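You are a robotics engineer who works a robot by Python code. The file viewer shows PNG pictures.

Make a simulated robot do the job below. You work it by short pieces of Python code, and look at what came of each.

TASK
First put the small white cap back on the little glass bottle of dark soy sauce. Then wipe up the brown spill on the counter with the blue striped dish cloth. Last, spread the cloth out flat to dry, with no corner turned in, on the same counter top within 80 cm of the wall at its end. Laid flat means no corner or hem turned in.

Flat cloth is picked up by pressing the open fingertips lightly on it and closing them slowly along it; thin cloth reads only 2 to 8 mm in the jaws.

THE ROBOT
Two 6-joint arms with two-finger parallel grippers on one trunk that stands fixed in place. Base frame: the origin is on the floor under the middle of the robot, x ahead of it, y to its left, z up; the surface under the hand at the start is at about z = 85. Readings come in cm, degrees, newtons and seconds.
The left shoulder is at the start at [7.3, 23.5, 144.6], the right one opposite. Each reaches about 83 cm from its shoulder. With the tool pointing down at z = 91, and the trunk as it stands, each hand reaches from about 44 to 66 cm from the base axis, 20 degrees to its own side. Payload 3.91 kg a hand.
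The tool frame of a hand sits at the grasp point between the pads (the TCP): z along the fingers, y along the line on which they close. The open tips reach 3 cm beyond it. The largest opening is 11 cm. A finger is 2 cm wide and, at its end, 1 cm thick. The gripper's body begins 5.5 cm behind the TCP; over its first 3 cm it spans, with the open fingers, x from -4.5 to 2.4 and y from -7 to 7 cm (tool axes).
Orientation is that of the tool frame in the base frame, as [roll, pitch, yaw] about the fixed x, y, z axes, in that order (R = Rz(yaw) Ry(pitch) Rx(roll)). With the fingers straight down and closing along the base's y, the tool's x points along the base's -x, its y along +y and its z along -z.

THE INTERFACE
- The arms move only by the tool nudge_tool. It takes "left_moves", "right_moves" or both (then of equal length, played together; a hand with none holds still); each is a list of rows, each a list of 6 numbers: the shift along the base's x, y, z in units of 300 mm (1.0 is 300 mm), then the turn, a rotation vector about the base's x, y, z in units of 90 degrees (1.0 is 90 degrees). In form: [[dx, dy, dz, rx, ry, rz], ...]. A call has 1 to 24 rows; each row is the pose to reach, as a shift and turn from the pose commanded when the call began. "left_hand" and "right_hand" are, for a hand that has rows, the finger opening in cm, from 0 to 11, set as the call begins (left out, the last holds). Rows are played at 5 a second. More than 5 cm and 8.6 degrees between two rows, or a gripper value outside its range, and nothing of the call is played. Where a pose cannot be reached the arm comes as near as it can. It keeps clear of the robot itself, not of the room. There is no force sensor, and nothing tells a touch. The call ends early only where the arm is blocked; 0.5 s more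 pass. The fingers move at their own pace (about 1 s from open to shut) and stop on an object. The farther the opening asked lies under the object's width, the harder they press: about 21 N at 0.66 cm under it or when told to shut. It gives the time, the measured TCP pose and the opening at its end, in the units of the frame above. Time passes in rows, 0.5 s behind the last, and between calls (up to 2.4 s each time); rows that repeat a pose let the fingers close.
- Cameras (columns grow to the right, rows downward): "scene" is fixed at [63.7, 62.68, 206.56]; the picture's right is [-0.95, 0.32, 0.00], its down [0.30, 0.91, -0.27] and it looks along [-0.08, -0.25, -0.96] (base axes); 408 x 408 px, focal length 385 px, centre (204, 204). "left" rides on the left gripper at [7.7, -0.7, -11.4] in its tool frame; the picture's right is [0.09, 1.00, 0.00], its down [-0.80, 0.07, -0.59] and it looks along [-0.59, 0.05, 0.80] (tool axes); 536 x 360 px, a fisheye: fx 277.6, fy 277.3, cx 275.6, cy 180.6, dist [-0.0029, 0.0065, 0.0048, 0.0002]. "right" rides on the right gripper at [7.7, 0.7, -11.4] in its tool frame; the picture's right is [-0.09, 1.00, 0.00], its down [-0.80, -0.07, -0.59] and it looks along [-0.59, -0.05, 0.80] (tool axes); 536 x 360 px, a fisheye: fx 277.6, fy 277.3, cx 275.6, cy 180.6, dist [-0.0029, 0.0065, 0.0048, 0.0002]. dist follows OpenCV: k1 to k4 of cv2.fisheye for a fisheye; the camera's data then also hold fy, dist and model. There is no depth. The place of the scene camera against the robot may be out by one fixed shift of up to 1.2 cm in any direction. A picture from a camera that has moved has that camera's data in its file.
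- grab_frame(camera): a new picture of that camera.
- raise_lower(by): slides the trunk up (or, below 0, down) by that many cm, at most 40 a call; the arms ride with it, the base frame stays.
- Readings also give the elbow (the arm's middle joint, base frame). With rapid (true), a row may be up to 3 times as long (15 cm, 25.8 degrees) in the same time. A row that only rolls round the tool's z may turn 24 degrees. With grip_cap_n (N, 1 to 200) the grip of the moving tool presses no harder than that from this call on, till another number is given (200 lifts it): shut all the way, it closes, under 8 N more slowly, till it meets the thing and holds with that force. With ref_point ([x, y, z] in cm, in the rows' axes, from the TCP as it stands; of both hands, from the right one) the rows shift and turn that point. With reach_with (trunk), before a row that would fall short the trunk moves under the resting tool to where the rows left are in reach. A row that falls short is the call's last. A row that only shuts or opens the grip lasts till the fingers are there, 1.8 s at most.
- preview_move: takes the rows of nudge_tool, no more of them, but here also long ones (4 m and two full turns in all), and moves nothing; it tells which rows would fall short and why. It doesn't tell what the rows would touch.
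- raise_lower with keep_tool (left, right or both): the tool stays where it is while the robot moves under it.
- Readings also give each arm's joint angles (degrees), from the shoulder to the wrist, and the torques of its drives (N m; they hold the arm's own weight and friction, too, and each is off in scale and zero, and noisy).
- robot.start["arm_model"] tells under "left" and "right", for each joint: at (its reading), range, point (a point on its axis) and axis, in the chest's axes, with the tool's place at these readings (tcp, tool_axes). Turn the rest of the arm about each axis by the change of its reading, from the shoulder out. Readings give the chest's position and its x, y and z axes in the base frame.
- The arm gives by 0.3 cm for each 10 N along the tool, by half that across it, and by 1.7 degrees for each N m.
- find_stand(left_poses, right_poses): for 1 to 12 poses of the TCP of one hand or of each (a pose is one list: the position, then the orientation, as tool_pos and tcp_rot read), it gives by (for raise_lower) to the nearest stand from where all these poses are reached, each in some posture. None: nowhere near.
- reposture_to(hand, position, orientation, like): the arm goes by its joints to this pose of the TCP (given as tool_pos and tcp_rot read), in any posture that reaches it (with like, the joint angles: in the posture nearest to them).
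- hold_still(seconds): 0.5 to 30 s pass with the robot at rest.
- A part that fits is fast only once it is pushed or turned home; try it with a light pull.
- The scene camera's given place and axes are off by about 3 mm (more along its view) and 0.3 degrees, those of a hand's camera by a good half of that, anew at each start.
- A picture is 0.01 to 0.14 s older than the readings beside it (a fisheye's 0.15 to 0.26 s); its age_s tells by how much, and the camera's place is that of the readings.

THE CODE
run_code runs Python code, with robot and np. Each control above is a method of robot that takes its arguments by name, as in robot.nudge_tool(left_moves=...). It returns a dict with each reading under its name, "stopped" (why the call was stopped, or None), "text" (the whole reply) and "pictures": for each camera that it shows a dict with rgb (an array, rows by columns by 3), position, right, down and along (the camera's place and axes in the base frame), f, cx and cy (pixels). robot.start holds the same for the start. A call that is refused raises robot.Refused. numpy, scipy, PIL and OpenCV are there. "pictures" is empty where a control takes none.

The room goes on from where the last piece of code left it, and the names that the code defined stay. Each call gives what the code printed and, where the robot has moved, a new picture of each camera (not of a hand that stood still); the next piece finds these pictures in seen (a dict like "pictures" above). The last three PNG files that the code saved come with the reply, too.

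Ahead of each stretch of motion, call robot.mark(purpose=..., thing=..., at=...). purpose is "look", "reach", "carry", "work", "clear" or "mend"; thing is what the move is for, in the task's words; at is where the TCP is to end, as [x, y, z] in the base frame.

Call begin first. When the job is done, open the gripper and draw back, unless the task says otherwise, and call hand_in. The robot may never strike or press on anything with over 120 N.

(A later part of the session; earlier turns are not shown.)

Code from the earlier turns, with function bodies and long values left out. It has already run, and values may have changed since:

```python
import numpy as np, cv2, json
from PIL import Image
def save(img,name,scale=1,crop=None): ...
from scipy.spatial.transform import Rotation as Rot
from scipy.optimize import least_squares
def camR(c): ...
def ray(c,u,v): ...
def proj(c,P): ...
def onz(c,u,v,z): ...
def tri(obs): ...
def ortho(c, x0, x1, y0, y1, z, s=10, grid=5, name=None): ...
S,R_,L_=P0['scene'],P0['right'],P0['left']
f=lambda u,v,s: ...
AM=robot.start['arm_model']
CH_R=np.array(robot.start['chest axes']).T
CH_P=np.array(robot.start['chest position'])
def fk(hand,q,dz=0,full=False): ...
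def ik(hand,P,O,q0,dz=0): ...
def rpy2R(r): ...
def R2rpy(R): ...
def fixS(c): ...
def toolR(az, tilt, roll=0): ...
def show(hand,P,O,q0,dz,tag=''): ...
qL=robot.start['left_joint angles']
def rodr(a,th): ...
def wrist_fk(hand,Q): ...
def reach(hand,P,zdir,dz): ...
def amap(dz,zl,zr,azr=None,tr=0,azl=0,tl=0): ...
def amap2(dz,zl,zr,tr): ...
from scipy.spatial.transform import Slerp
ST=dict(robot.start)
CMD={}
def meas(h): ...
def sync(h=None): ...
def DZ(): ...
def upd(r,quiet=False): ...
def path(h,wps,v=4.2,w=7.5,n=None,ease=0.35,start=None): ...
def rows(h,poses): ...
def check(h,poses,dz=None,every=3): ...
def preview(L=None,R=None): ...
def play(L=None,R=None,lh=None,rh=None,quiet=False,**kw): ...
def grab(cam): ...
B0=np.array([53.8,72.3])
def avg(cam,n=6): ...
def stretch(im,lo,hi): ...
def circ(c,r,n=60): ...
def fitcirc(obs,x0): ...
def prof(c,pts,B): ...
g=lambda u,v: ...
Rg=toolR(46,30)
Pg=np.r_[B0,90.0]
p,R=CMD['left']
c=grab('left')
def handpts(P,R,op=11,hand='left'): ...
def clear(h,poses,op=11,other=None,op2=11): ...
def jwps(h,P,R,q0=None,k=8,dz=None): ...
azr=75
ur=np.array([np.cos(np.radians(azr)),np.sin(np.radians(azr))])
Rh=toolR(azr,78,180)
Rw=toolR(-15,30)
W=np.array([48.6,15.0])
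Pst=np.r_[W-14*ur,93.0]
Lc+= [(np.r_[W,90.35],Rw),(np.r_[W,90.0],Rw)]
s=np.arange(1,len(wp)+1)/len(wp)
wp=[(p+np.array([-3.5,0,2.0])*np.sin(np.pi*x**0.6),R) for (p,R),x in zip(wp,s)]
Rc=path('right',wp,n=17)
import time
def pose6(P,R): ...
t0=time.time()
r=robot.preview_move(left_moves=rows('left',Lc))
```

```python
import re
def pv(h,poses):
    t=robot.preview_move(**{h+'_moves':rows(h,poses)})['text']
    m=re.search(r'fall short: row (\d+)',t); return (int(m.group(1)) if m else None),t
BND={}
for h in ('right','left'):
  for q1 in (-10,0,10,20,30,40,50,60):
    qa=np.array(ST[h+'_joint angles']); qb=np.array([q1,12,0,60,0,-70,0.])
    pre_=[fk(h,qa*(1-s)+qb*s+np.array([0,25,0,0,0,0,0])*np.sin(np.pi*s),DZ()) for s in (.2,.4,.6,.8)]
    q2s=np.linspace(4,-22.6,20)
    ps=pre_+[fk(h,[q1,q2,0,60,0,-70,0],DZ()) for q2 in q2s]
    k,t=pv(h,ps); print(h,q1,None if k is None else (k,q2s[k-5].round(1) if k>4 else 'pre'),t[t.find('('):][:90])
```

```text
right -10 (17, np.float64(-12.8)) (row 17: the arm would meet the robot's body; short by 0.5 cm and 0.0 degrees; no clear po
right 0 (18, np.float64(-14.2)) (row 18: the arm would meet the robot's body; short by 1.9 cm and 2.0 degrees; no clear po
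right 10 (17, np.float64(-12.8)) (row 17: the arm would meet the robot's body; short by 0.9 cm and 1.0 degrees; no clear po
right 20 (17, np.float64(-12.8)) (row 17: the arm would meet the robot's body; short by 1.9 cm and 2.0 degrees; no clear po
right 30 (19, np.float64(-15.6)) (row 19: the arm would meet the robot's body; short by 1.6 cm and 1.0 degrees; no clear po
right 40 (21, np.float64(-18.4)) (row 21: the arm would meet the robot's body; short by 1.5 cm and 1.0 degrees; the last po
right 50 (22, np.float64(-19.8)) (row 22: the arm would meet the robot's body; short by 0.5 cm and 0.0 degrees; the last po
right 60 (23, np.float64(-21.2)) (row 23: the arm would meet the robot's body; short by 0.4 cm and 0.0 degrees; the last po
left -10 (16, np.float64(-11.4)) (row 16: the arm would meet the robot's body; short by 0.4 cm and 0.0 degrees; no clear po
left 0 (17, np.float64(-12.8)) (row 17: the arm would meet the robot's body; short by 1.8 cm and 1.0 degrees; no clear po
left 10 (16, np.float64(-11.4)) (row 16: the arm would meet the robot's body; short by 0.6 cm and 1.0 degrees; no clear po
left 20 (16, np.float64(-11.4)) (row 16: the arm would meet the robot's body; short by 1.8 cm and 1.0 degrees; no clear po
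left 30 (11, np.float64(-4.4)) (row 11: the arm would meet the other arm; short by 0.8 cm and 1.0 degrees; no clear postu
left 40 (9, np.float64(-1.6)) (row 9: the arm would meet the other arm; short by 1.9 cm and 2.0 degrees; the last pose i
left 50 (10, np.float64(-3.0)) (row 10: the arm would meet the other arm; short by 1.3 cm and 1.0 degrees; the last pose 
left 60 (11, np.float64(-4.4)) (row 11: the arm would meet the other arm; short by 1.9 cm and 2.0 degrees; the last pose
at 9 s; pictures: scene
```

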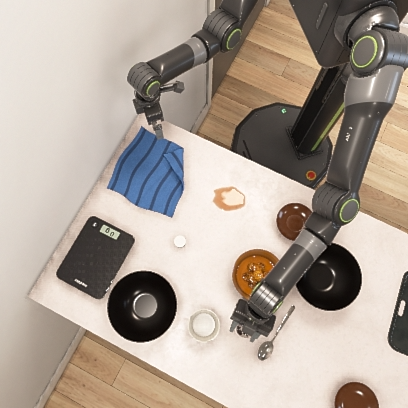

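```python
def q2lim(h,q1): return np.interp(q1,[20,30,40,50,60],[-11.5,-14.3,-17.1,-19.3,-20.6])+(1.4 if h=='left' else 0)
def margin(h,P,zdir,dz):
    ok,Q,q6,e=reach(h,P,zdir,dz)
    w=wrist_fk(h,Q)[0]; err=np.linalg.norm(w-(np.atleast_2d(P)-19*np.array(zdir)-[0,0,dz]),axis=1)
    m=np.minimum.reduce([Q[:,1]-q2lim(h,Q[:,0]),114.5-q6,(Q[:,2]-10)/3]); return np.where(err<.1,m,-9)
xs=np.arange(54,40,-1.); ys=np.arange(20,6,-1.)
X,Y=np.meshgrid(xs,ys,indexing='ij'); mk=lambda z:np.stack([X.ravel(),Y.ravel(),np.full(X.size,z)],1)
for dz in (-2,-3.5,-5,-6.5):
    ml=np.minimum(margin('left',mk(96.6),[0,0,-1],dz),margin('left',mk(98.3),[0,0,-1],dz))
    best=np.full(X.size,-9.); arg=np.zeros((X.size,2))
    for az in (70,80,90,100,110):
        for t in (75,82):
            m=margin('right',mk(88.3),toolR(az,t)[:,2],dz); u=m>best; best[u]=m[u]; arg[u]=(az,t)
    m=np.minimum(ml,best).reshape(X.shape); print('dz',dz); print('   '+''.join('%7d'%y for y in ys))
    for i,x in enumerate(xs): print('%2d '%x+''.join(('%3.0f/%3d'%(m[i,j],arg.reshape(*X.shape,2)[i,j,0]) if m[i,j]>-.5 and x+y>=59 else '      .') for j,y in enumerate(ys)))
```

```text
dz -2
        20     19     18     17     16     15     14     13     12     11     10      9      8      7
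54       .      .      .      .      .      .      .      .      .      .      .      .      .      .
53       .      .      .      .      .      .      .      .      .      .      .      .      .      .
52       .      .      .      .      .      .      .      .      . -0/ 70      .      .      .      .
51       .      .      .      .      .      .      .  1/ 70 -0/ 70      .      .      .      .      .
50       .      .      .      .      .      .      .      .      .      .      .      .      .      .
49       .      .      .      .      .      .      .      .      .      .      .      .      .      .
48       .      .      .      .      .      .      .      .      .      .      .      .      .      .
47       .      .      .      .      .      .      .      .      .      .      .      .      .      .
46       .      .      .      .      .      .      .      .      .      .      .      .      .      .
45       .      .      .      .      .      .      .      .      .      .      .      .      .      .
44       .      .      .      .      .      .      .      .      .      .      .      .      .      .
43       .      .      .      .      .      .      .      .      .      .      .      .      .      .
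42       .      .      .      .      .      .      .      .      .      .      .      .      .      .
41       .      .      .      .      .      .      .      .      .      .      .      .      .      .
dz -3.5
        20     19     18     17     16     15     14     13     12     11     10      9      8      7
54       .      .      .      .      .      .      .      .      .  0/ 70  1/ 70  0/ 70      .      .
53       .      .      .      .      .      .      .  1/ 70  1/ 70  1/ 70  0/ 70      .      .      .
52       .      .      .      .      . -0/ 70      .      .      . -0/ 70      .      .      .      .
51       .      .      .      .      .      .      .      .      .      .      .      .      .      .
50       .      .      .      .      .      .      . -0/ 80      .      .      .      .      .      .
49       .      .      .      .      .      .      .      .      .      .      .      .      .      .
48       .      .      .      .      .      .      .      .      .      .      .      .      .      .
47       .      .      .      .      .      .      .      .      .      .      .      .      .      .
46       .      .      .      .      .      .      .      .      .      .      .      .      .      .
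45       .      .      .      .      .      .      .      .      .      .      .      .      .      .
44       .      .      .      .      .      .      .      .      .      .      .      .      .      .
43       .      .      .      .      .      .      .      .      .      .      .      .      .      .
42       .      .      .      .      .      .      .      .      .      .      .      .      .      .
41       .      .      .      .      .      .      .      .      .      .      .      .      .      .
dz -5
        20     19     18     17     16     15     14     13     12     11     10      9      8      7
54       .      .      .      .      .      .  1/ 70  0/ 70  1/ 70  1/ 70  1/ 70  0/ 70      .      .
53       .      .      .      .      .      .      .      .      .  1/ 70  0/ 80      .      .      .
52       .      .      .      .      .      .      .  2/ 80  1/ 80 -0/ 80      .      .      .      .
51       .      .      .      .      .  1/ 80  1/ 80  1/ 80 -0/ 80      .      .      .      .      .
50       .      .      .      .      .      .      .      .      .      .      .      .      .      .
49       .      .      .      .      .      .  0/ 80      .      .      .      .      .      .      .
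48       .      .      .      .      .  1/ 90      .      .      .      .      .      .      .      .
47       .      .      .      .      .      .      .      .      .      .      .      .      .      .
46       .      .      .      .      .      .      .      .      .      .      .      .      .      .
45       .      .      .      .      .      .      .      .      .      .      .      .      .      .
44       .      .      .      .      .      .      .      .      .      .      .      .      .      .
43       .      .      .      .      .      .      .      .      .      .      .      .      .      .
42       .      .      .      .      .      .      .      .      .      .      .      .      .      .
41       .      .      .      .      .      .      .      .      .      .      .      .      .      .
dz -6.5
        20     19     18     17     16     15     14     13     12     11     10      9      8      7
54       .      .      .      .      .      .      .  2/ 70  2/ 80  3/ 80  1/ 80  0/ 80      .      .
53       .      .      .      .      . -0/ 80  2/ 80  2/ 80  2/ 80  1/ 80  0/ 80      .      .      .
52       .      .      .      .  0/ 80  0/ 80  0/ 80  1/ 80  1/ 80 -0/ 80      .      .      .      .
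51       .      .      .      .      .      .  0/ 80  1/ 80 -0/ 80      .      .      .      .      .
50       .      .      .      .      .      .      . -0/ 90      .      .      .      .      .      .
49       .      .      .      .      .      .      .      .      .      .      .      .      .      .
48       .      .      .      .      .      .      .      .      .      .      .      .      .      .
47       .      .      .      .      .      .      .      .      .      .      .      .      .      .
46       .      .      .      .      .      .      .      .      .      .      .      .      .      .
45       .      .      .      .      .      .      .      .      .      .      .      .      .      .
44       .      .      .      .      .      .      .      .      .      .      .      .      .      .
43       .      .      .      .      .      .      .      .      .      .      .      .      .      .
42       .      .      .      .      .      .      .      .      .      .      .      .      .      .
41       .      .      .      .      .      .      .      .      .      .      .      .      .      .
at 9 s; pictures: none, as the robot has not moved
```

```python
res=[]
xs=np.arange(46,51.1,.5); ys=np.arange(11,17.1,.5); X,Y=np.meshgrid(xs,ys,indexing='ij'); X=X.ravel(); Y=Y.ravel()
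ok=(X+Y>60.8)&((53+np.maximum(Y-11,0)*0.3-X)>3.9); X=X[ok];Y=Y[ok]; mk=lambda z:np.stack([X,Y,np.full(X.size,z)],1)
for dz in (-3,-4,-5,-6):
    ml=np.minimum(margin('left',mk(96.6),[0,0,-1],dz),margin('left',mk(97.8),[0,0,-1],dz)+.5)
    for az in (72,76,80,84,88,92,96):
        for t in (76,80,84):
            mr=margin('right',mk(88.7),toolR(az,t)[:,2],dz); m=np.minimum(ml,mr); i=m.argmax(); res.append((round(m[i],2),dz,az,t,X[i],Y[i],round(ml[i],1),round(mr[i],1)))
res.sort(reverse=True)
for x in res[:14]: print([float(y) for y in x])
def emu(W,dz,az,t,zh=88.7):
    s=np.array([0,0,DZ()-dz]); u=np.array([np.cos(np.radians(az)),np.sin(np.radians(az))]); Rh=toolR(az,t,180)
    qa=np.array(ST['right_joint angles']); qb,e=ik('right',np.r_[W-12*u,zh+2]+s,Rh,[10,0,0,80,70,-60,70],DZ())
    Rr=[fk('right',qa*(1-x)+qb*x+np.array([0,10,0,0,0,0,0])*np.sin(np.pi*x),DZ()) for x in (.15,.4,.7,1)]+[(np.r_[W-6*u,zh+1]+s,Rh),(np.r_[W,zh]+s,Rh)]
    Ll=[(np.array([55,60,95.]),toolR(40,15)),(np.array([58,45,95.]),toolR(60,0)),(np.array([56,35,94.]),toolR(100,0)),(np.r_[54,28,99]+s,toolR(140,0)),(np.r_[52,22,98]+s,toolR(150,0)),(np.r_[W,98]+s,toolR(150,0)),(np.r_[W,96.6]+s,toolR(150,0))]
    Ll+=[(np.r_[W,96.6]+s,toolR(a,0)) for a in np.arange(130,-171,-20)]
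    Rr+=[Rr[-1]]*(len(Ll)-len(Rr))
    print(W,dz,az,t,robot.preview_move(left_moves=rows('left',Ll),right_moves=rows('right',Rr))['text'])
for x in res[:3]: emu(np.array(x[4:6]),*x[1:4])
```

```text
[1.59, -6.0, 88.0, 76.0, 50.0, 14.5, 1.6, 2.0]
[1.59, -6.0, 84.0, 80.0, 50.0, 14.5, 1.6, 1.7]
[1.25, -5.0, 84.0, 76.0, 50.0, 15.0, 2.6, 1.2]
[0.91, -5.0, 80.0, 80.0, 50.0, 14.5, 1.9, 0.9]
[0.85, -4.0, 84.0, 76.0, 49.0, 14.5, 0.8, 1.0]
[0.8, -5.0, 88.0, 76.0, 48.5, 15.5, 1.9, 0.8]
[0.77, -6.0, 92.0, 76.0, 49.0, 14.5, 0.8, 1.0]
[0.73, -6.0, 84.0, 76.0, 50.5, 16.5, 1.4, 0.7]
[0.56, -5.0, 84.0, 80.0, 49.0, 14.5, 0.8, 0.6]
[0.53, -4.0, 80.0, 76.0, 50.0, 15.0, 2.5, 0.5]
[0.5, -4.0, 76.0, 80.0, 50.0, 14.5, 1.8, 0.5]
[0.46, -4.0, 88.0, 76.0, 47.5, 15.0, 0.5, 0.6]
[0.46, -6.0, 80.0, 84.0, 49.5, 15.0, 1.1, 0.5]
[0.45, -3.0, 80.0, 76.0, 49.0, 14.5, 0.9, 0.4]
[50.  14.5] -6 88 76 left hand would fall short: row 22 (row 22: the arm would meet the robot's body; short by 0.0 cm and 290.0 degrees; another posture of the arm reaches the last pose; with reach_with the robot looks for a place from which the rows are in reach)
[50.  14.5] -6 84 80 left hand would fall short: row 22 (row 22: the arm would meet the robot's body; short by 0.0 cm and 290.0 degrees; another posture of the arm reaches the last pose; with reach_with the robot looks for a place from which the rows are in reach)
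[50. 15.] -5 84 76 left hand would fall short: row 22 (row 22: the arm would meet the robot's body; short by 0.0 cm and 276.0 degrees; another posture of the arm reaches the last pose; with reach_with the robot looks for a place from which the rows are in reach)
right hand would fall short: row 6 (row 6: the arm would meet the robot's body; short by 2.3 cm and 0.0 degrees; another posture of the arm reaches the last pose; with reach_with the robot looks for a place from which the rows are in reach)
at 9 s; pictures: scene
```

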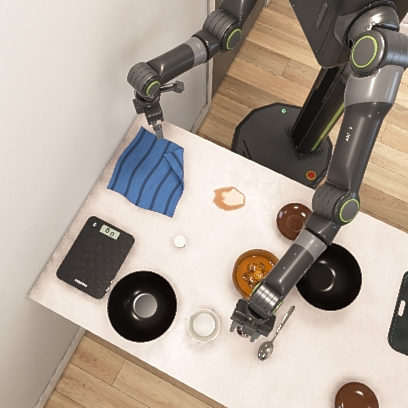

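```python
def rows(h,poses):
    p0,R0=CMD[h]; out=[]; prev=np.zeros(3)
    for p,R in poses:
        rv=Rot.from_matrix(R@R0.T).as_rotvec(); a=np.linalg.norm(rv)
        if a>1e-6:
            alt=rv*(a-2*np.pi)/a
            if np.linalg.norm(alt-prev)<np.linalg.norm(rv-prev): rv=alt
        prev=rv; out.append(list(map(float,np.r_[(p-p0)/30,rv/(np.pi/2)])))
    return out
def spareR(W,dz,az,t,zh=88.7):
    s=np.array([0,0,DZ()-dz]); u=np.array([np.cos(np.radians(az)),np.sin(np.radians(az))]); Rh=toolR(az,t,180)
    qa=np.array(ST['right_joint angles']); qb,e=ik('right',np.r_[W-12*u,zh+2]+s,Rh,[10,0,0,80,70,-60,70],DZ())
    Rr=[fk('right',qa*(1-x)+qb*x+np.array([0,10,0,0,0,0,0])*np.sin(np.pi*x),DZ()) for x in (.15,.4,.7,1)]
    ds=np.arange(-3,4,.4); Rr+=[(np.r_[W+[0,d],zh]+s,Rh) for d in ds]
    k,tx=pv('right',Rr); return None if k is None else round(ds[k-6],1) if k>5 else tx
def spareL(W,dz,z=96.6):
    s=np.array([0,0,DZ()-dz]); ds=np.arange(3,-4,-.4)
    Ll=[(np.array([55,60,95.]),toolR(40,15)),(np.array([58,45,95.]),toolR(20,0)),(np.array([56,35,92.]),toolR(0,0))]+[(np.r_[W+[0,d],z]+s,toolR(0,0)) for d in ds]
    k,tx=pv('left',Ll); return None if k is None else (round(ds[k-5],1) if k>4 else 'x',tx[tx.find('('):][:60])
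W=np.array([50,14.3])
for dz in (-5,-6,-7):
    print(dz,'left',spareL(W,dz),spareL(W,dz,98),'right',[(az,t,spareR(W,dz,az,t)) for az,t in ((86,79),(92,79),(90,75))])
```

```text
-5 left (np.float64(-0.6), "(row 14: the arm would meet the robot's body; short by 0.3 c") (np.float64(-0.6), "(row 14: the arm would meet the robot's body; short by 0.3 c") right [(86, 79, np.float64(-0.6)), (92, 79, 'right hand would fall short: row 5, 6, 7, 8, 9, 10, 11, 12, 13, 14, 15, 16, 17, 18, 19, 20, 21, 22 (row 5: the arm is stretched; short by 1.9 cm and 0.0 degrees; the last pose is in reach with the trunk moved by -55.0 cm; with reach_with the robot looks for a place from which the rows are in reach)'), (90, 75, np.float64(-0.2))]
-6 left (np.float64(-0.6), "(row 14: the arm would meet the robot's body; short by 0.3 c") (np.float64(-1.0), "(row 15: the arm would meet the robot's body; short by 0.7 c") right [(86, 79, np.float64(1.8)), (92, 79, np.float64(-2.2)), (90, 75, np.float64(1.8))]
-7 left (np.float64(-1.0), "(row 15: the arm would meet the robot's body; short by 0.7 c") ('x', '(row 4: joint 5 at its end (1 is at the shoulder); short by ') right [(86, 79, None), (92, 79, np.float64(0.2)), (90, 75, None)]
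at 9 s; pictures: scene
```

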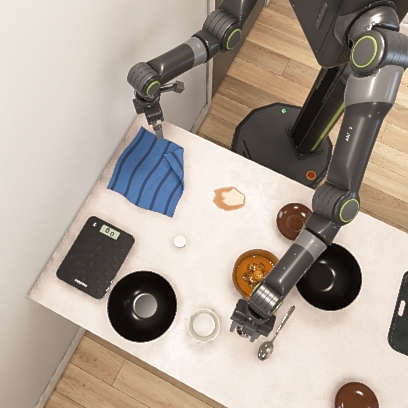

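```python
W=np.array([50.3,15.0]); Rw=toolR(-22,30)
Lc=path('left',[(np.r_[B0+[-.3,-1],95.5],Rg),(np.r_[53,63,99],toolR(36,30)),(np.r_[51,30,98],toolR(-4,30)),(np.r_[W+[0,.8],93.5],Rw),(np.r_[W,90.8],Rw)],v=3.8)
Lc+= [(np.r_[W,90.35],Rw),(np.r_[W,90.0],Rw)]
Pst=np.array([45.3,2.5,93.0]); Rst=toolR(70,79,180)
qa=np.array(ST['right_joint angles']); qb,e=ik('right',Pst,Rst,[10,0,0,80,70,-60,70],DZ()); print(qb.round(0))
p0,R0=fk('right',qa,DZ()); off=CMD['right'][0]-p0
wp=[]
for x in np.linspace(0,1,9)[1:-1]:
    p,R=fk('right',qa*(1-x)+qb*x+np.array([-4,3.0,0,12,0,0,0])*np.sin(np.pi*x**.7),DZ()); wp.append((p+off*(1-x),R))
wp.append((Pst,Rst))
Rc=path('right',wp,n=17)
clear('left',Lc,5.5,Rc); clear('right',Rc); clear('right',Rc[3:]); check('right',Rc,every=2); preview(Lc,Rc+[Rc[-1]]*(len(Lc)-len(Rc)))
```

```text
[  0. -13.   0.  89.  66. -70.  93.]
left wall 21.5 counter 1.9 other 3.6 @21
right wall 1.2 counter 4.0 
right wall 1.2 counter 4.0 
0 [ 59.8   4.5 101.3] q [  54.  -20.    0.   54.   -5. -105.   27.] err 0.00 elbow [ 34.  -8. 114.]
2 [59.5  3.2 99.6] q [  46.  -17.    0.   65.    2. -101.   34.] err 0.00 elbow [ 32. -10. 111.]
4 [57.8  2.8 97.5] q [ 37. -15.   0.  74.  12. -96.  43.] err 0.00 elbow [ 29. -12. 107.]
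6 [55.4  2.8 95.7] q [ 28. -14.   0.  79.  23. -91.  53.] err 0.00 elbow [ 25. -14. 104.]
8 [52.8  3.2 94.5] q [ 21. -14.   0.  83.  33. -86.  62.] err 0.00 elbow [ 22. -15. 102.]
10 [50.3  3.5 93.8] q [ 15. -13.   0.  85.  43. -81.  71.] err 0.00 elbow [ 18. -15. 101.]
12 [48.1  3.5 93.3] q [  9. -13.   0.  87.  52. -77.  80.] err 0.00 elbow [ 15. -15. 100.]
14 [46.2  3.  93.1] q [  3. -13.   0.  88.  61. -72.  88.] err 0.00 elbow [ 12. -16.  99.]
16 [45.3  2.5 93. ] q [  0. -13.   0.  89.  66. -70.  93.] err 0.00 elbow [ 10. -16.  99.]
right hand would fall short: row 7, 8, 9, 10, 11, 12, 13, 14, 15, 16, 17, 18, 19, 20, 21, 22 (row 7: the arm would meet the robot's body; short by 0.6 cm and 4.0 degrees; the last pose is in reach with the trunk moved by 5.0 cm; with reach_with the robot looks for a place from which the rows are in reach)
at 9 s; pictures: scene
```

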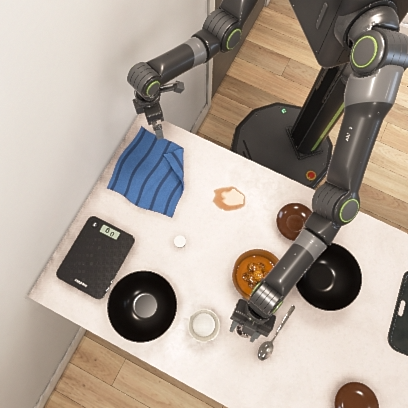

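```python
def q2lim(h,q1): return np.interp(q1,[0,10,20,25,30,40,50,60],[-12,-11.7,-11,-12.2,-13.9,-16.9,-19.3,-20.8])+(1.4 if h=='left' else 0)
def fkfast(hand,q,dz):
    m=AM[hand]; R=np.eye(3); t=np.zeros(3)
    for i in (0,1,3,4,5,6):
        p=np.array(m['point'][i]); Ri=rodr(np.array(m['axis'][i]),np.array(np.radians(q[i]-m['at'][i]))); t=R@(p-Ri@p)+t; R=R@Ri
    return CH_R@(R@np.array(m['tcp'])+t)+CH_P+[0,0,dz], CH_R@R@np.array(m['tool_axes']).T
def jplan(h,P,R,q0,op=11,wall=3.3,cnt=3.0,obst=(),n=14,dz=None):
    dz=DZ() if dz is None else dz
    qa=np.array(ST[h+'_joint angles']); qb,e=ik(h,P,R,q0,dz); print('goal q',qb.round(0),'err %.2f'%e,'q2 spare %.1f'%(qb[1]-q2lim(h,qb[0])))
    off=CMD[h][0]-fkfast(h,qa,dz)[0]; s=np.linspace(0,1,n+1)[1:-1]; Bs=np.stack([np.sin(np.pi*s*k) for k in (1,2,3)],1); HP=handpts(np.zeros(3),np.eye(3),op,h); idx=[0,1,3,4,5,6]
    def Qs(x):
        Q=qa+np.outer(s,qb-qa); Q[:,idx]+=Bs@x.reshape(3,6); return Q
    def res(x):
        Q=Qs(x); out=[x*np.repeat([1,2,3],6)*0.04]
        for q,si in zip(Q,s):
            p,O=fkfast(h,q,dz); X=HP@O.T+p+off*(1-si); e=(54.8-(X[:,0]+X[:,1]))/1.414
            c=np.where(e<0,X[:,2]-85,np.hypot(e,np.maximum(X[:,2]-85,0))).min()
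            o=[min(0,np.linalg.norm(X-np.array(b[:3]),axis=1).min()-b[3]) for b in obst]
            out.append(3*np.array([min(0,((71-(X[:,0]-X[:,1]))/1.414).min()-wall),min(0,c-cnt),min(0,q[1]-q2lim(h,q[0])-1.0),min(0,113-abs(q[5]))]+o))
        return np.concatenate(out)
    r=least_squares(res,np.zeros(18),diff_step=None,x_scale=5,max_nfev=40)
    return [(fkfast(h,q,dz)[0]+off*(1-si),fkfast(h,q,dz)[1]) for q,si in zip(Qs(r.x),s)]+[(np.array(P,float),R)]
Pst=np.array([44.8,0.3,93.0]); Rst=toolR(70,79,180)
wp=jplan('right',Pst,Rst,[10,0,0,80,70,-60,70])
Rc=path('right',wp,n=19)
clear('left',Lc,5.5,Rc); clear('right',Rc); clear('right',Rc[3:]); check('right',Rc,every=2); preview(Lc,Rc+[Rc[-1]]*(len(Lc)-len(Rc)))
print(np.round([np.degrees(Rot.from_matrix(b[1]@a[1].T).magnitude()) for a,b in zip([CMD['right']]+Rc,Rc)],1))
```

```text
goal q [ -1. -10.   0.  90.  69. -71.  93.] err 0.00 q2 spare 2.0
left wall 21.5 counter 1.9 other 5.8 @21
right wall 3.2 counter 3.0 
right wall 3.2 counter 3.0 
0 [ 59.7   5.3 101.4] q [  56.  -20.    0.   51.   -4. -105.   27.] err 0.00 elbow [ 35.  -8. 115.]
2 [ 58.    8.5 101.3] q [  57.  -18.    0.   47.   14. -104.   34.] err 0.00 elbow [ 35.  -9. 115.]
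4 [ 53.7  11.5 101. ] q [  55.  -18.    0.   44.   31. -106.   40.] err 0.00 elbow [ 35.  -9. 115.]
6 [48.8 12.4 99.7] q [  50.  -17.    0.   43.   45. -109.   45.] err 0.00 elbow [ 33. -10. 112.]
8 [44.4 10.8 97. ] q [  41.  -16.    0.   44.   58. -111.   50.] err 0.00 elbow [ 30. -12. 108.]
10 [40.1  6.9 92.2] q [  27.  -12.    0.   49.   67. -110.   56.] err 0.00 elbow [ 25. -15. 104.]
12 [36.5  2.7 87.4] q [  13.   -8.    0.   58.   73. -104.   65.] err 0.00 elbow [ 18. -18. 100.]
14 [36.9  0.8 86.1] q [  4.  -7.   0.  71.  73. -92.  76.] err 0.00 elbow [ 12. -20.  99.]
16 [41.9  0.6 89.6] q [ -0.  -8.   0.  84.  71. -78.  87.] err 0.00 elbow [ 10. -18.  99.]
18 [44.8  0.3 93. ] q [ -1. -10.   0.  90.  69. -71.  93.] err 0.00 elbow [  9. -17.  99.]
every row is in reach
[2.3 7.  9.3 9.4 9.4 9.4 9.4 9.4 9.4 9.3 9.3 9.3 9.4 9.4 9.4 9.3 9.3 7.
 2.3]
at 9 s; pictures: scene
```

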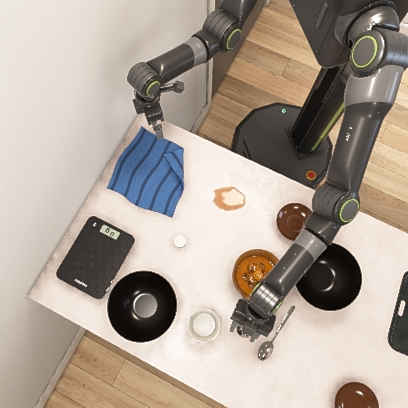

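```python
def jplan(h,P,R,q0,op=11,wall=3.0,cnt=3.0,obst=(),n=14,dz=None):
    dz=DZ() if dz is None else dz
    qa=np.array(ST[h+'_joint angles']); qb,e=ik(h,P,R,q0,dz); print('goal q',qb.round(0),'err %.2f'%e,'q2 spare %.1f'%(qb[1]-q2lim(h,qb[0])))
    off=CMD[h][0]-fkfast(h,qa,dz)[0]; s=np.linspace(0,1,n+1)[1:-1]; Bs=np.stack([np.sin(np.pi*s*k) for k in (1,2,3)],1); HP=handpts(np.zeros(3),np.eye(3),op,h); idx=[0,1,3,4,5,6]
    def Qs(x):
        Q=qa+np.outer(s,qb-qa); Q[:,idx]+=Bs@x.reshape(3,6); return Q
    def res(x):
        Q=Qs(x); out=[x*np.repeat([1,2,3],6)*0.02]; ps=[CMD[h][0]]; Os=[CMD[h][1]]
        for q,si in zip(Q,s):
            p,O=fkfast(h,q,dz); p=p+off*(1-si); X=HP@O.T+p; e=(54.8-(X[:,0]+X[:,1]))/1.414; ps.append(p); Os.append(O)
            c=np.where(e<0,X[:,2]-85,np.hypot(e,np.maximum(X[:,2]-85,0)))
            pen=lambda d:np.linalg.norm(np.minimum(0,d))
            o=[pen(np.linalg.norm(X-np.array(b[:3]),axis=1)-b[3]) for b in obst]
            out.append(4*np.array([pen((71-(X[:,0]-X[:,1]))/1.414-wall),pen(c-cnt),min(0,q[1]-q2lim(h,q[0])-0.9),min(0,113-abs(q[5]))]+o))
        ps.append(P); Os.append(R); out.append(np.diff(np.array(ps),axis=0).ravel()*1.0); out.append(np.diff(np.array(Os),axis=0).ravel()*14)
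        return np.concatenate(out)
    r=least_squares(res,np.zeros(18),x_scale=5,max_nfev=80)
    return [(fkfast(h,q,dz)[0]+off*(1-si),fkfast(h,q,dz)[1]) for q,si in zip(Qs(r.x),s)]+[(np.array(P,float),R)]
wp=jplan('right',Pst,Rst,[10,0,0,80,70,-60,70])
Rc=path('right',wp)
clear('left',Lc,5.5,Rc); clear('right',Rc); clear('right',Rc[3:]); check('right',Rc,every=2); print(len(Rc),len(Lc)); preview(Lc,Rc+[Rc[-1]]*(len(Lc)-len(Rc)))
```

```text
goal q [ -1. -10.   0.  90.  69. -71.  93.] err 0.00 q2 spare 2.0
left wall 21.5 counter 1.9 other 5.8 @21
right wall 2.7 counter 2.7 
right wall 2.7 counter 2.7 
0 [ 59.5   5.  101.1] q [  55.  -20.    0.   51.   -5. -105.   27.] err 0.00 elbow [ 34.  -8. 115.]
2 [57.5  6.7 99.2] q [  54.  -18.    0.   48.    8. -105.   34.] err 0.00 elbow [ 35.  -9. 114.]
4 [54.8  8.6 97.3] q [  53.  -17.    0.   44.   21. -103.   41.] err 0.00 elbow [ 34. -10. 114.]
6 [51.8 10.6 95.2] q [  50.  -17.    0.   40.   33. -101.   46.] err 0.00 elbow [ 34. -10. 112.]
8 [49.1 11.9 93.3] q [ 45. -16.   0.  39.  44. -98.  49.] err 0.00 elbow [ 32. -11. 110.]
10 [47.1 11.9 91.8] q [ 38. -15.   0.  41.  55. -95.  51.] err 0.00 elbow [ 29. -13. 107.]
12 [45.8 10.5 90.9] q [ 29. -13.   0.  46.  66. -92.  53.] err 0.00 elbow [ 26. -15. 104.]
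14 [44.8  7.5 90.4] q [ 19. -10.   0.  56.  76. -88.  58.] err 0.00 elbow [ 21. -17. 101.]
16 [44.   4.1 90.7] q [  9.  -9.   0.  70.  79. -82.  69.] err 0.00 elbow [ 15. -18. 100.]
18 [44.3  1.5 92. ] q [  2.  -9.   0.  84.  73. -74.  85.] err 0.00 elbow [ 11. -18.  99.]
20 [44.8  0.3 93. ] q [ -1. -10.   0.  90.  69. -71.  93.] err 0.00 elbow [  9. -17.  99.]
21 22
every row is in reach
at 9 s; pictures: scene
```

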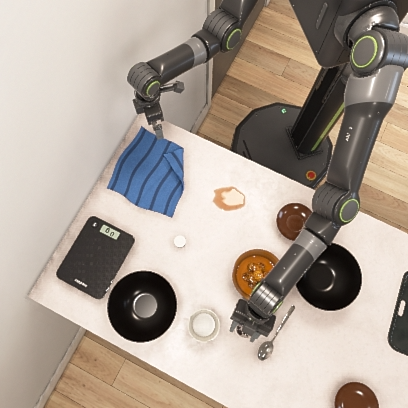

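```python
wd=[(71-((p-19*R[:,2])[0]-(p-19*R[:,2])[1]))/1.414 for p,R in Rc]; print(np.round(wd,1))
assert min(wd)>7
robot.mark(purpose='carry',thing='little glass bottle of soy sauce',at=[float(W[0]),float(W[1]),90.0])
play(L=Lc,R=Rc)
RB1=avg('right'); LB2=avg('left'); save(RB1['rgb'],'r.png',2.5); save(LB2['rgb'],'l.png',2)
```

```text
[11.1 10.5  9.8  9.3  8.9  8.8  8.8  8.8  8.7  8.6  8.6  8.4  8.4  8.3
  8.4  8.7  9.2  9.7 10.3 10.7 10.9]
t 14.1 stopped None dz -11.0
  left [49.96, 14.9, 90.16] [179.9, 29.8, 158.4] open 5.37 q [4.7, -8.9, 0.0, 104.6, 1.9, -81.0, -21.9] tau [9.07, -3.05, 0.22, 5.97, 0.15, 0.5, 0.07]
  right [44.69, 0.25, 93.15] [-179.4, -78.9, 69.4] open 11.01 q [-1.8, -10.4, 0.0, 91.6, 68.0, -71.0, 93.6] tau [5.82, -3.34, 0.61, 6.71, 0.84, 0.05, 0.02]
at 14 s; pictures: scene, right, left, r.png, l.png
```

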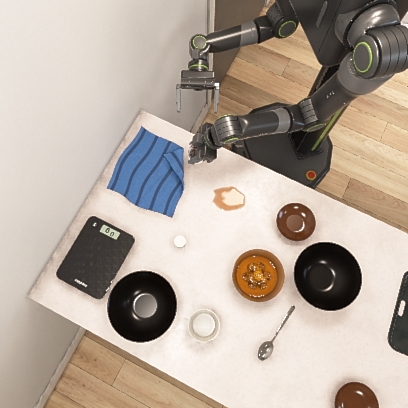

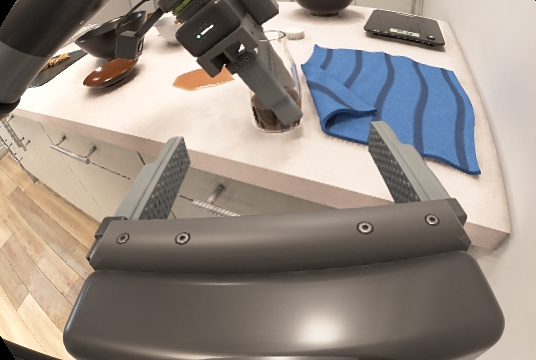

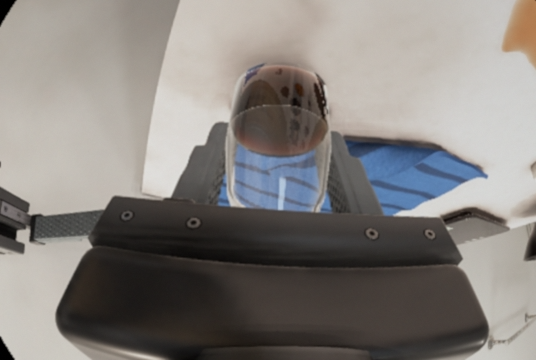

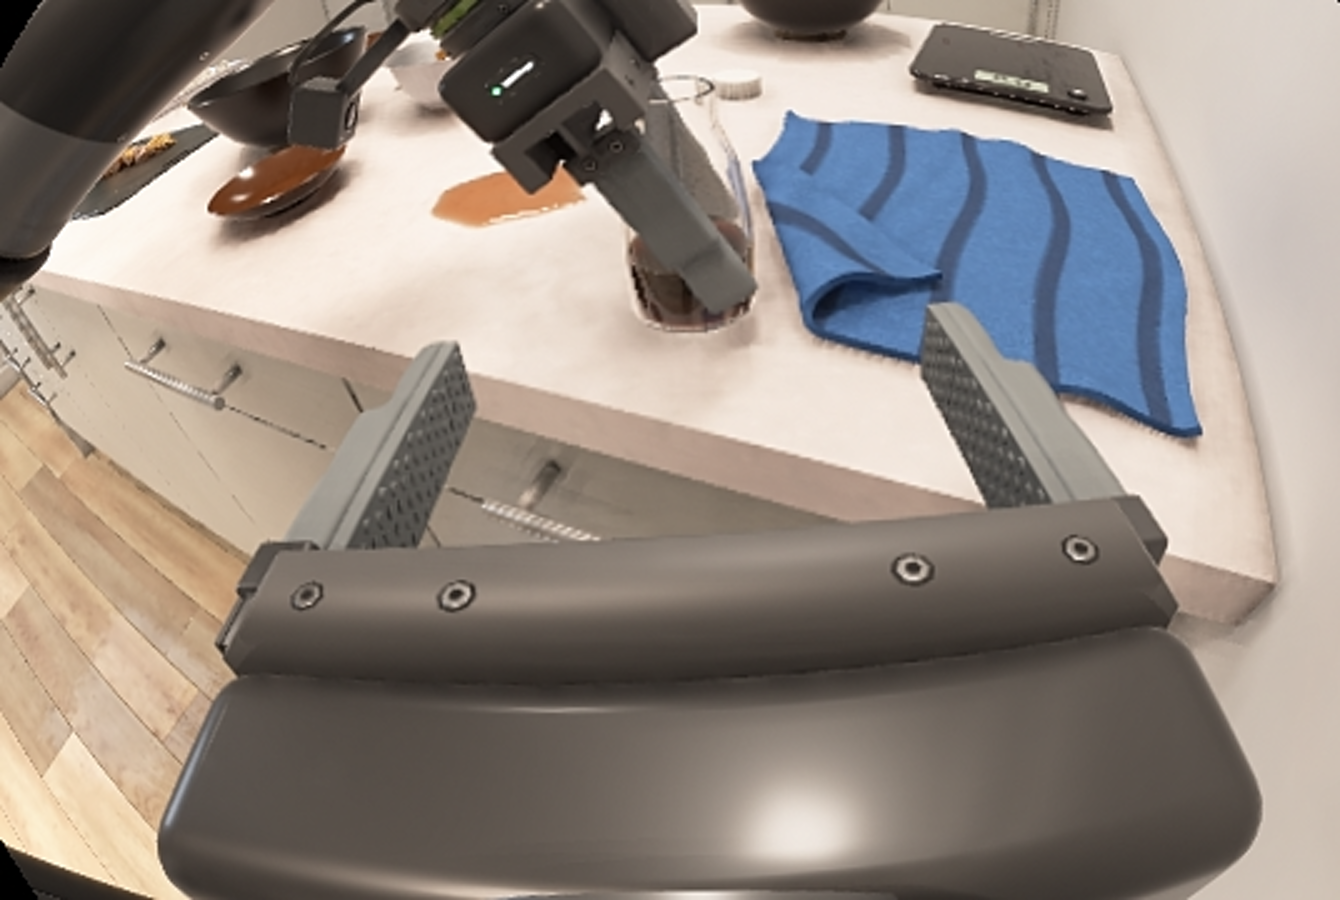

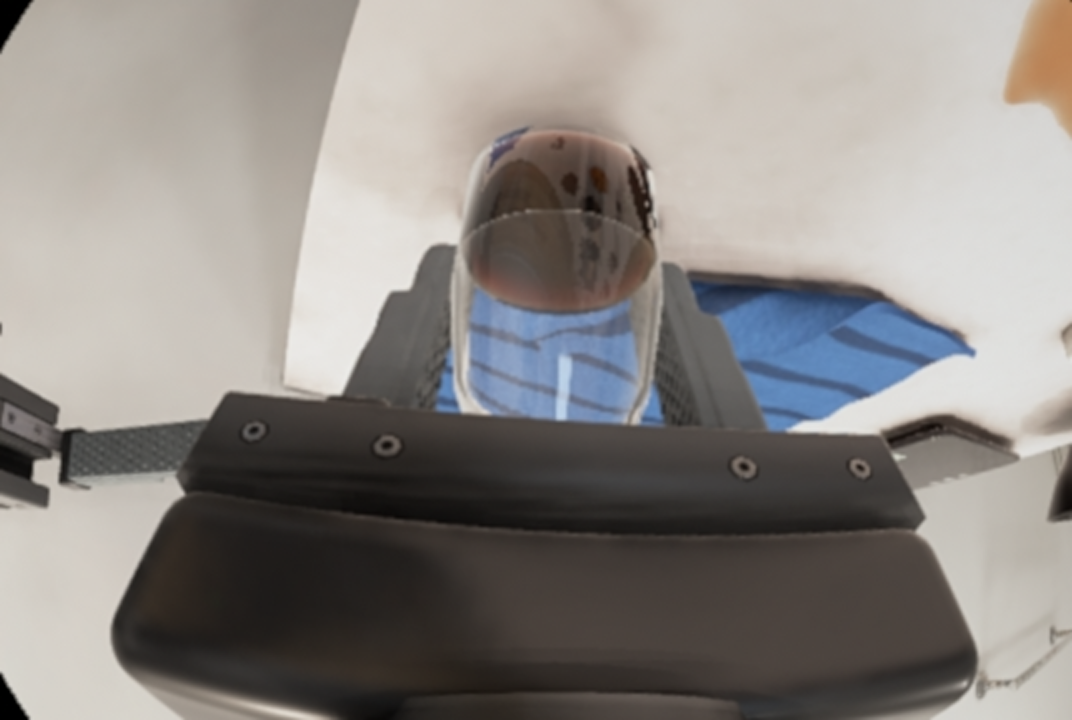

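```python
p,R=CMD['left']; CMD['left']=(p+[-0.3,-0.15,0.05],R)
Pw=CMD['left'][0]+[0,0,-0.15]; WREL=(Pw.copy(),Rw)
CAP=np.array([63.55,41.1])
robot.mark(purpose='clear',thing='little glass bottle of soy sauce',at=list(map(float,Pw-9*Rw[:,2])))
play(L=[(Pw,Rw)]*2,lh=7.5,quiet=True)
L=path('left',[(Pw-8.5*Rw[:,2],Rw),(np.array([48.5,23,99.3]),toolR(-12,26,-8)),(np.array([58,35,98]),toolR(5,10,-38)),(np.r_[CAP,93.5],toolR(62,0))],v=4.2,w=7.8)
check('left',L); clear('left',L,7.5,[CMD['right']]); preview(L)
print('bottle clearance',np.round([np.min([np.hypot(*(x[:2]-Pw[:2]))-np.interp(x[2],[89,93.5,94.5,95.5],[2.75,1.6,1.6,-3]) for x in handpts(p,R,7.5)]) for p,R in L[:10]],1))
```

```text
0 [49.4 14.9 90.7] q [  5.  -9.   0. 106.   2. -82. -22.] err 0.00 elbow [13. 18. 99.]
3 [46.5 18.3 98.3] q [   6.   -4.    0.  122.    4. -100.  -13.] err 0.00 elbow [14. 21. 99.]
6 [50.3 26.  99.2] q [  14.   13.    0.  114.   15. -104.   16.] err 0.00 elbow [ 19.  31. 101.]
9 [54.6 31.2 98.7] q [  22.   20.    0.   99.   20. -105.   37.] err 0.00 elbow [ 24.  35. 104.]
12 [59.6 36.8 97.2] q [  33.   25.    0.   76.   23. -102.   51.] err 0.00 elbow [ 29.  37. 108.]
15 [63.5 41.1 93.5] q [ 45.  26.   0.  43.  23. -91.  53.] err 0.00 elbow [ 35.  36. 114.]
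left wall 21.7 counter 2.6 other 5.4 @0
every row is in reach
bottle clearance [ 0.8  1.   3.   5.4  4.7  5.7  7.6  8.8 10.4 12.6]
at 15 s; pictures: scene, left
```

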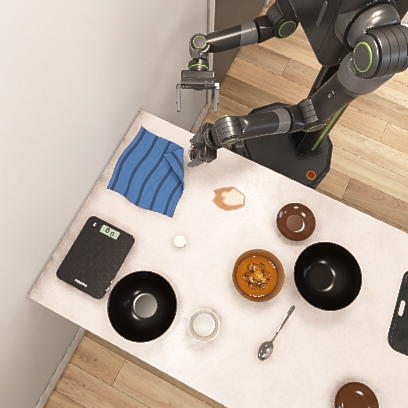

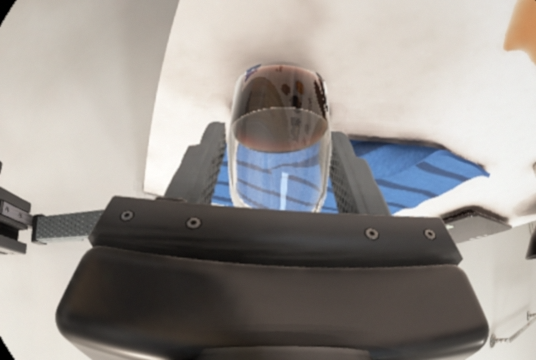

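```python
print(ST['left_opening'],ST['left_tool_pos'])
def fingerpts(P,R,op):
    return np.array([[x,s*(op/2+t),z] for s in(-1,1) for x in(-1,0,1) for t in (0,1) for z in np.linspace(-5,3,9)])@R.T+P
def dense(h,L,k=4):
    A=[CMD[h]]+L; sl=Slerp(range(len(A)),Rot.from_matrix([a[1] for a in A])); t=np.linspace(0,len(A)-1,k*(len(A)-1)+1)
    return [(np.array([np.interp(x,range(len(A)),[a[0][i] for a in A]) for i in range(3)]),sl(x).as_matrix()) for x in t]
def botclear(X,B):
    r=np.hypot(X[:,0]-B[0],X[:,1]-B[1]); d=r-np.interp(X[:,2],[89,92,93.5],[2.75,2.3,1.6]); return np.where(X[:,2]>94.5,np.hypot(np.maximum(d,0),X[:,2]-94.5),d).min()
cl=[botclear(fingerpts(p,R,7.5),Pw[:2]+[.2,-.1]) for p,R in dense('left',L)]; print(np.round(cl[:24],1))
if min(cl)>0.5 and ST['left_opening']>6:
    robot.mark(purpose='reach',thing='small white cap',at=[63.55,41.1,93.5])
    play(L=L)
    RB2=avg('right'); LC1=avg('left'); save(RB2['rgb'],'r.png',6,(210,10,350,150)); save(LC1['rgb'],'l.png',2.5)
```

```text
7.46 [49.97, 14.88, 90.11]
[1.  1.  0.9 0.9 0.8 0.7 0.7 0.7 0.8 1.  1.6 2.1 2.4 2.4 2.1 1.9 2.  2.
 2.1 2.2 2.4 2.5 2.7 3. ]
t 18.9 stopped None dz -11.1
  left [63.55, 41.12, 93.43] [179.9, 0.2, -118.2] open 7.46 q [44.0, 26.4, 0.0, 46.4, 22.5, -92.8, 54.1] tau [17.78, 7.35, 0.29, 4.83, -0.09, -0.18, 0.12]
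  right [44.68, 0.27, 93.15] [-179.7, -78.8, 69.5] open 11.01 q [-2.0, -10.3, 0.0, 91.8, 68.1, -71.1, 93.6] tau [6.68, -3.86, 0.56, 6.4, 0.77, 0.13, -0.05]
at 19 s; pictures: scene, left, r.png, l.png
```

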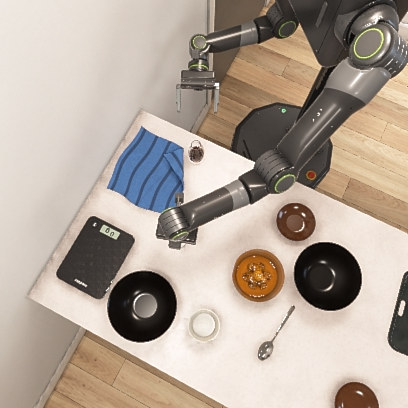

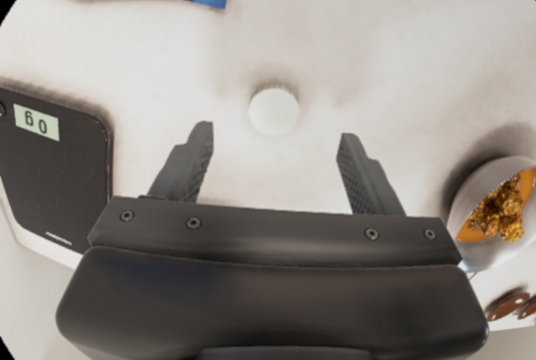

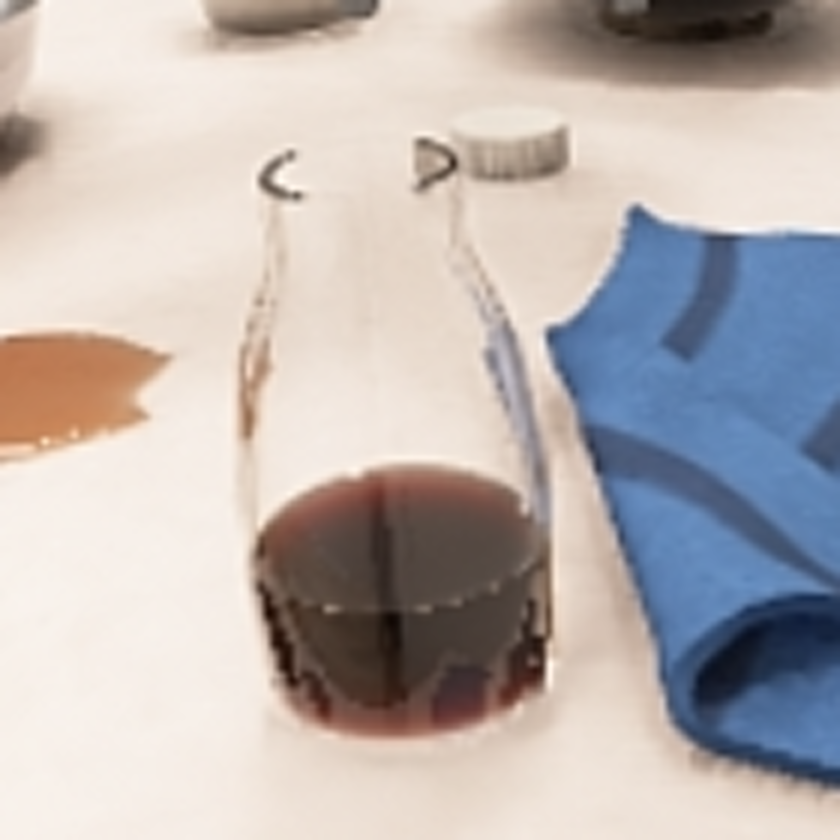

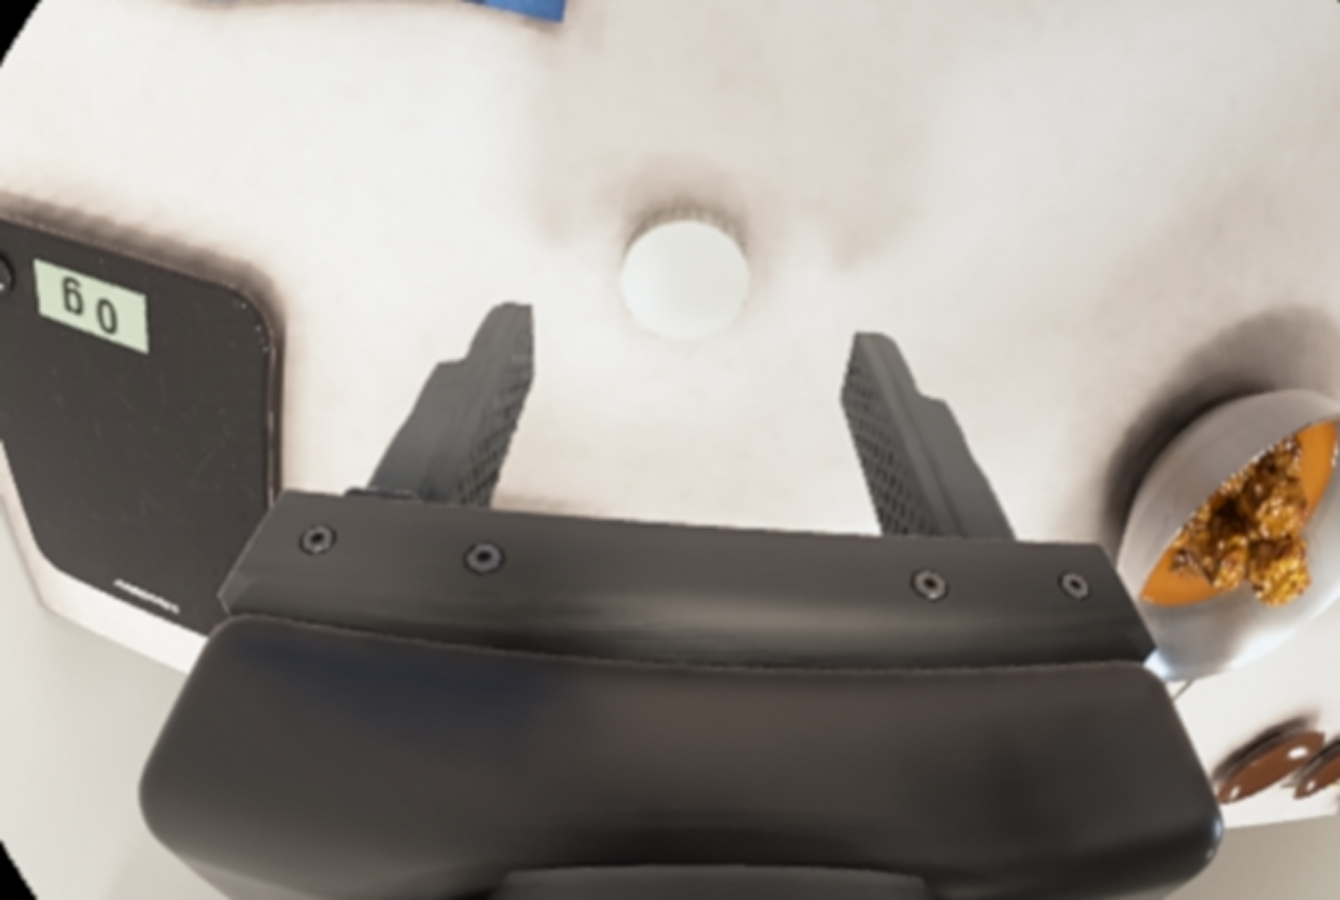

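```python
def edgefit(c,u0,v0,r0,rng=5,sign=None,angs=None,ch=None):
    g=cv2.GaussianBlur((c['rgb'].astype(np.float32)@np.array(ch or [.33,.33,.33],np.float32)),(0,0),.6); pts=[]
    from scipy.ndimage import map_coordinates as mc
    for a in (angs if angs is not None else np.arange(0,360,10)):
        rr=np.arange(r0-rng,r0+rng,.1); d=np.array([np.cos(np.radians(a)),np.sin(np.radians(a))])
        pr=mc(g,[v0+rr*d[1],u0+rr*d[0]],order=3); gr=np.gradient(pr); gr=np.abs(gr) if sign is None else sign*gr
        k=gr.argmax(); pts.append((u0+rr[k]*d[0],v0+rr[k]*d[1]))
    return pts
def fit2(P):
    P=np.array(P)[:,:2]; r=least_squares(lambda x:np.linalg.norm(P-x[:2],axis=1)-x[2],[*P.mean(0),1.5],loss='soft_l1',f_scale=.03); return r.x.round(3),np.median(np.abs(r.fun)).round(3)
pts=edgefit(LC1,273.6,111.5,24.5,4,ch=[-.5,.8,.7])
for z in (86.2,86.4,86.6): print(z,fit2([onz(LC1,u,v,z) for u,v in pts]))
h=lambda u,v:f(210*6+u,60+v,6)
print('cap top',tri([(LC1,273.6,111.5),(RB2,*h(510,124))]),tri([(LC1,273.6,111.5),(R_,*f(465*12+326,60*12+346,12))]))
print('mouth',[onz(RB2,*h(*p),94.5).round(2) for p in ((259,180),(459,160),(359,170))])
S2=avg('scene'); save(S2['rgb'],'s.png',14,(175,130,220,175))
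im=cv2.resize(stretch(LC1['rgb'],150,240)[70:150,235:315],None,fx=10,fy=10,interpolation=cv2.INTER_CUBIC)
for u,v in pts: cv2.circle(im,(int((u-235+.5)*10),int((v-70+.5)*10)),2,(255,0,0),-1)
Image.fromarray(im).save('c.png')
def tool2px(c,h,pt): P,R=meas(h); return proj(c,P+R@np.array(pt,float))
im=cv2.resize(LC1['rgb'][100:200,170:390],None,fx=6,fy=6,interpolation=cv2.INTER_CUBIC)
for s in (-1,1):
    for x in (-1,0,1):
        u,v=tool2px(LC1,'left',[x,s*7.46/2,3]); cv2.circle(im,(int((u-170+.5)*6),int((v-100+.5)*6)),3,(255,0,0),-1)
Image.fromarray(im).save('t.png')
```

```text
86.2 (array([63.525, 41.227,  1.863]), np.float64(0.009))
86.4 (array([63.491, 41.151,  1.843]), np.float64(0.009))
86.6 (array([63.457, 41.075,  1.824]), np.float64(0.008))
cap top (array([63.53, 41.01, 86.53]), [0.09, 0.09]) (array([63.53, 41.06, 86.46]), [0.07, 0.07])
mouth [array([48.56, 16.45, 94.5 ]), array([51.59, 15.43, 94.5 ]), array([50.06, 15.89, 94.5 ])]
at 19 s; pictures: s.png, c.png, t.png
```

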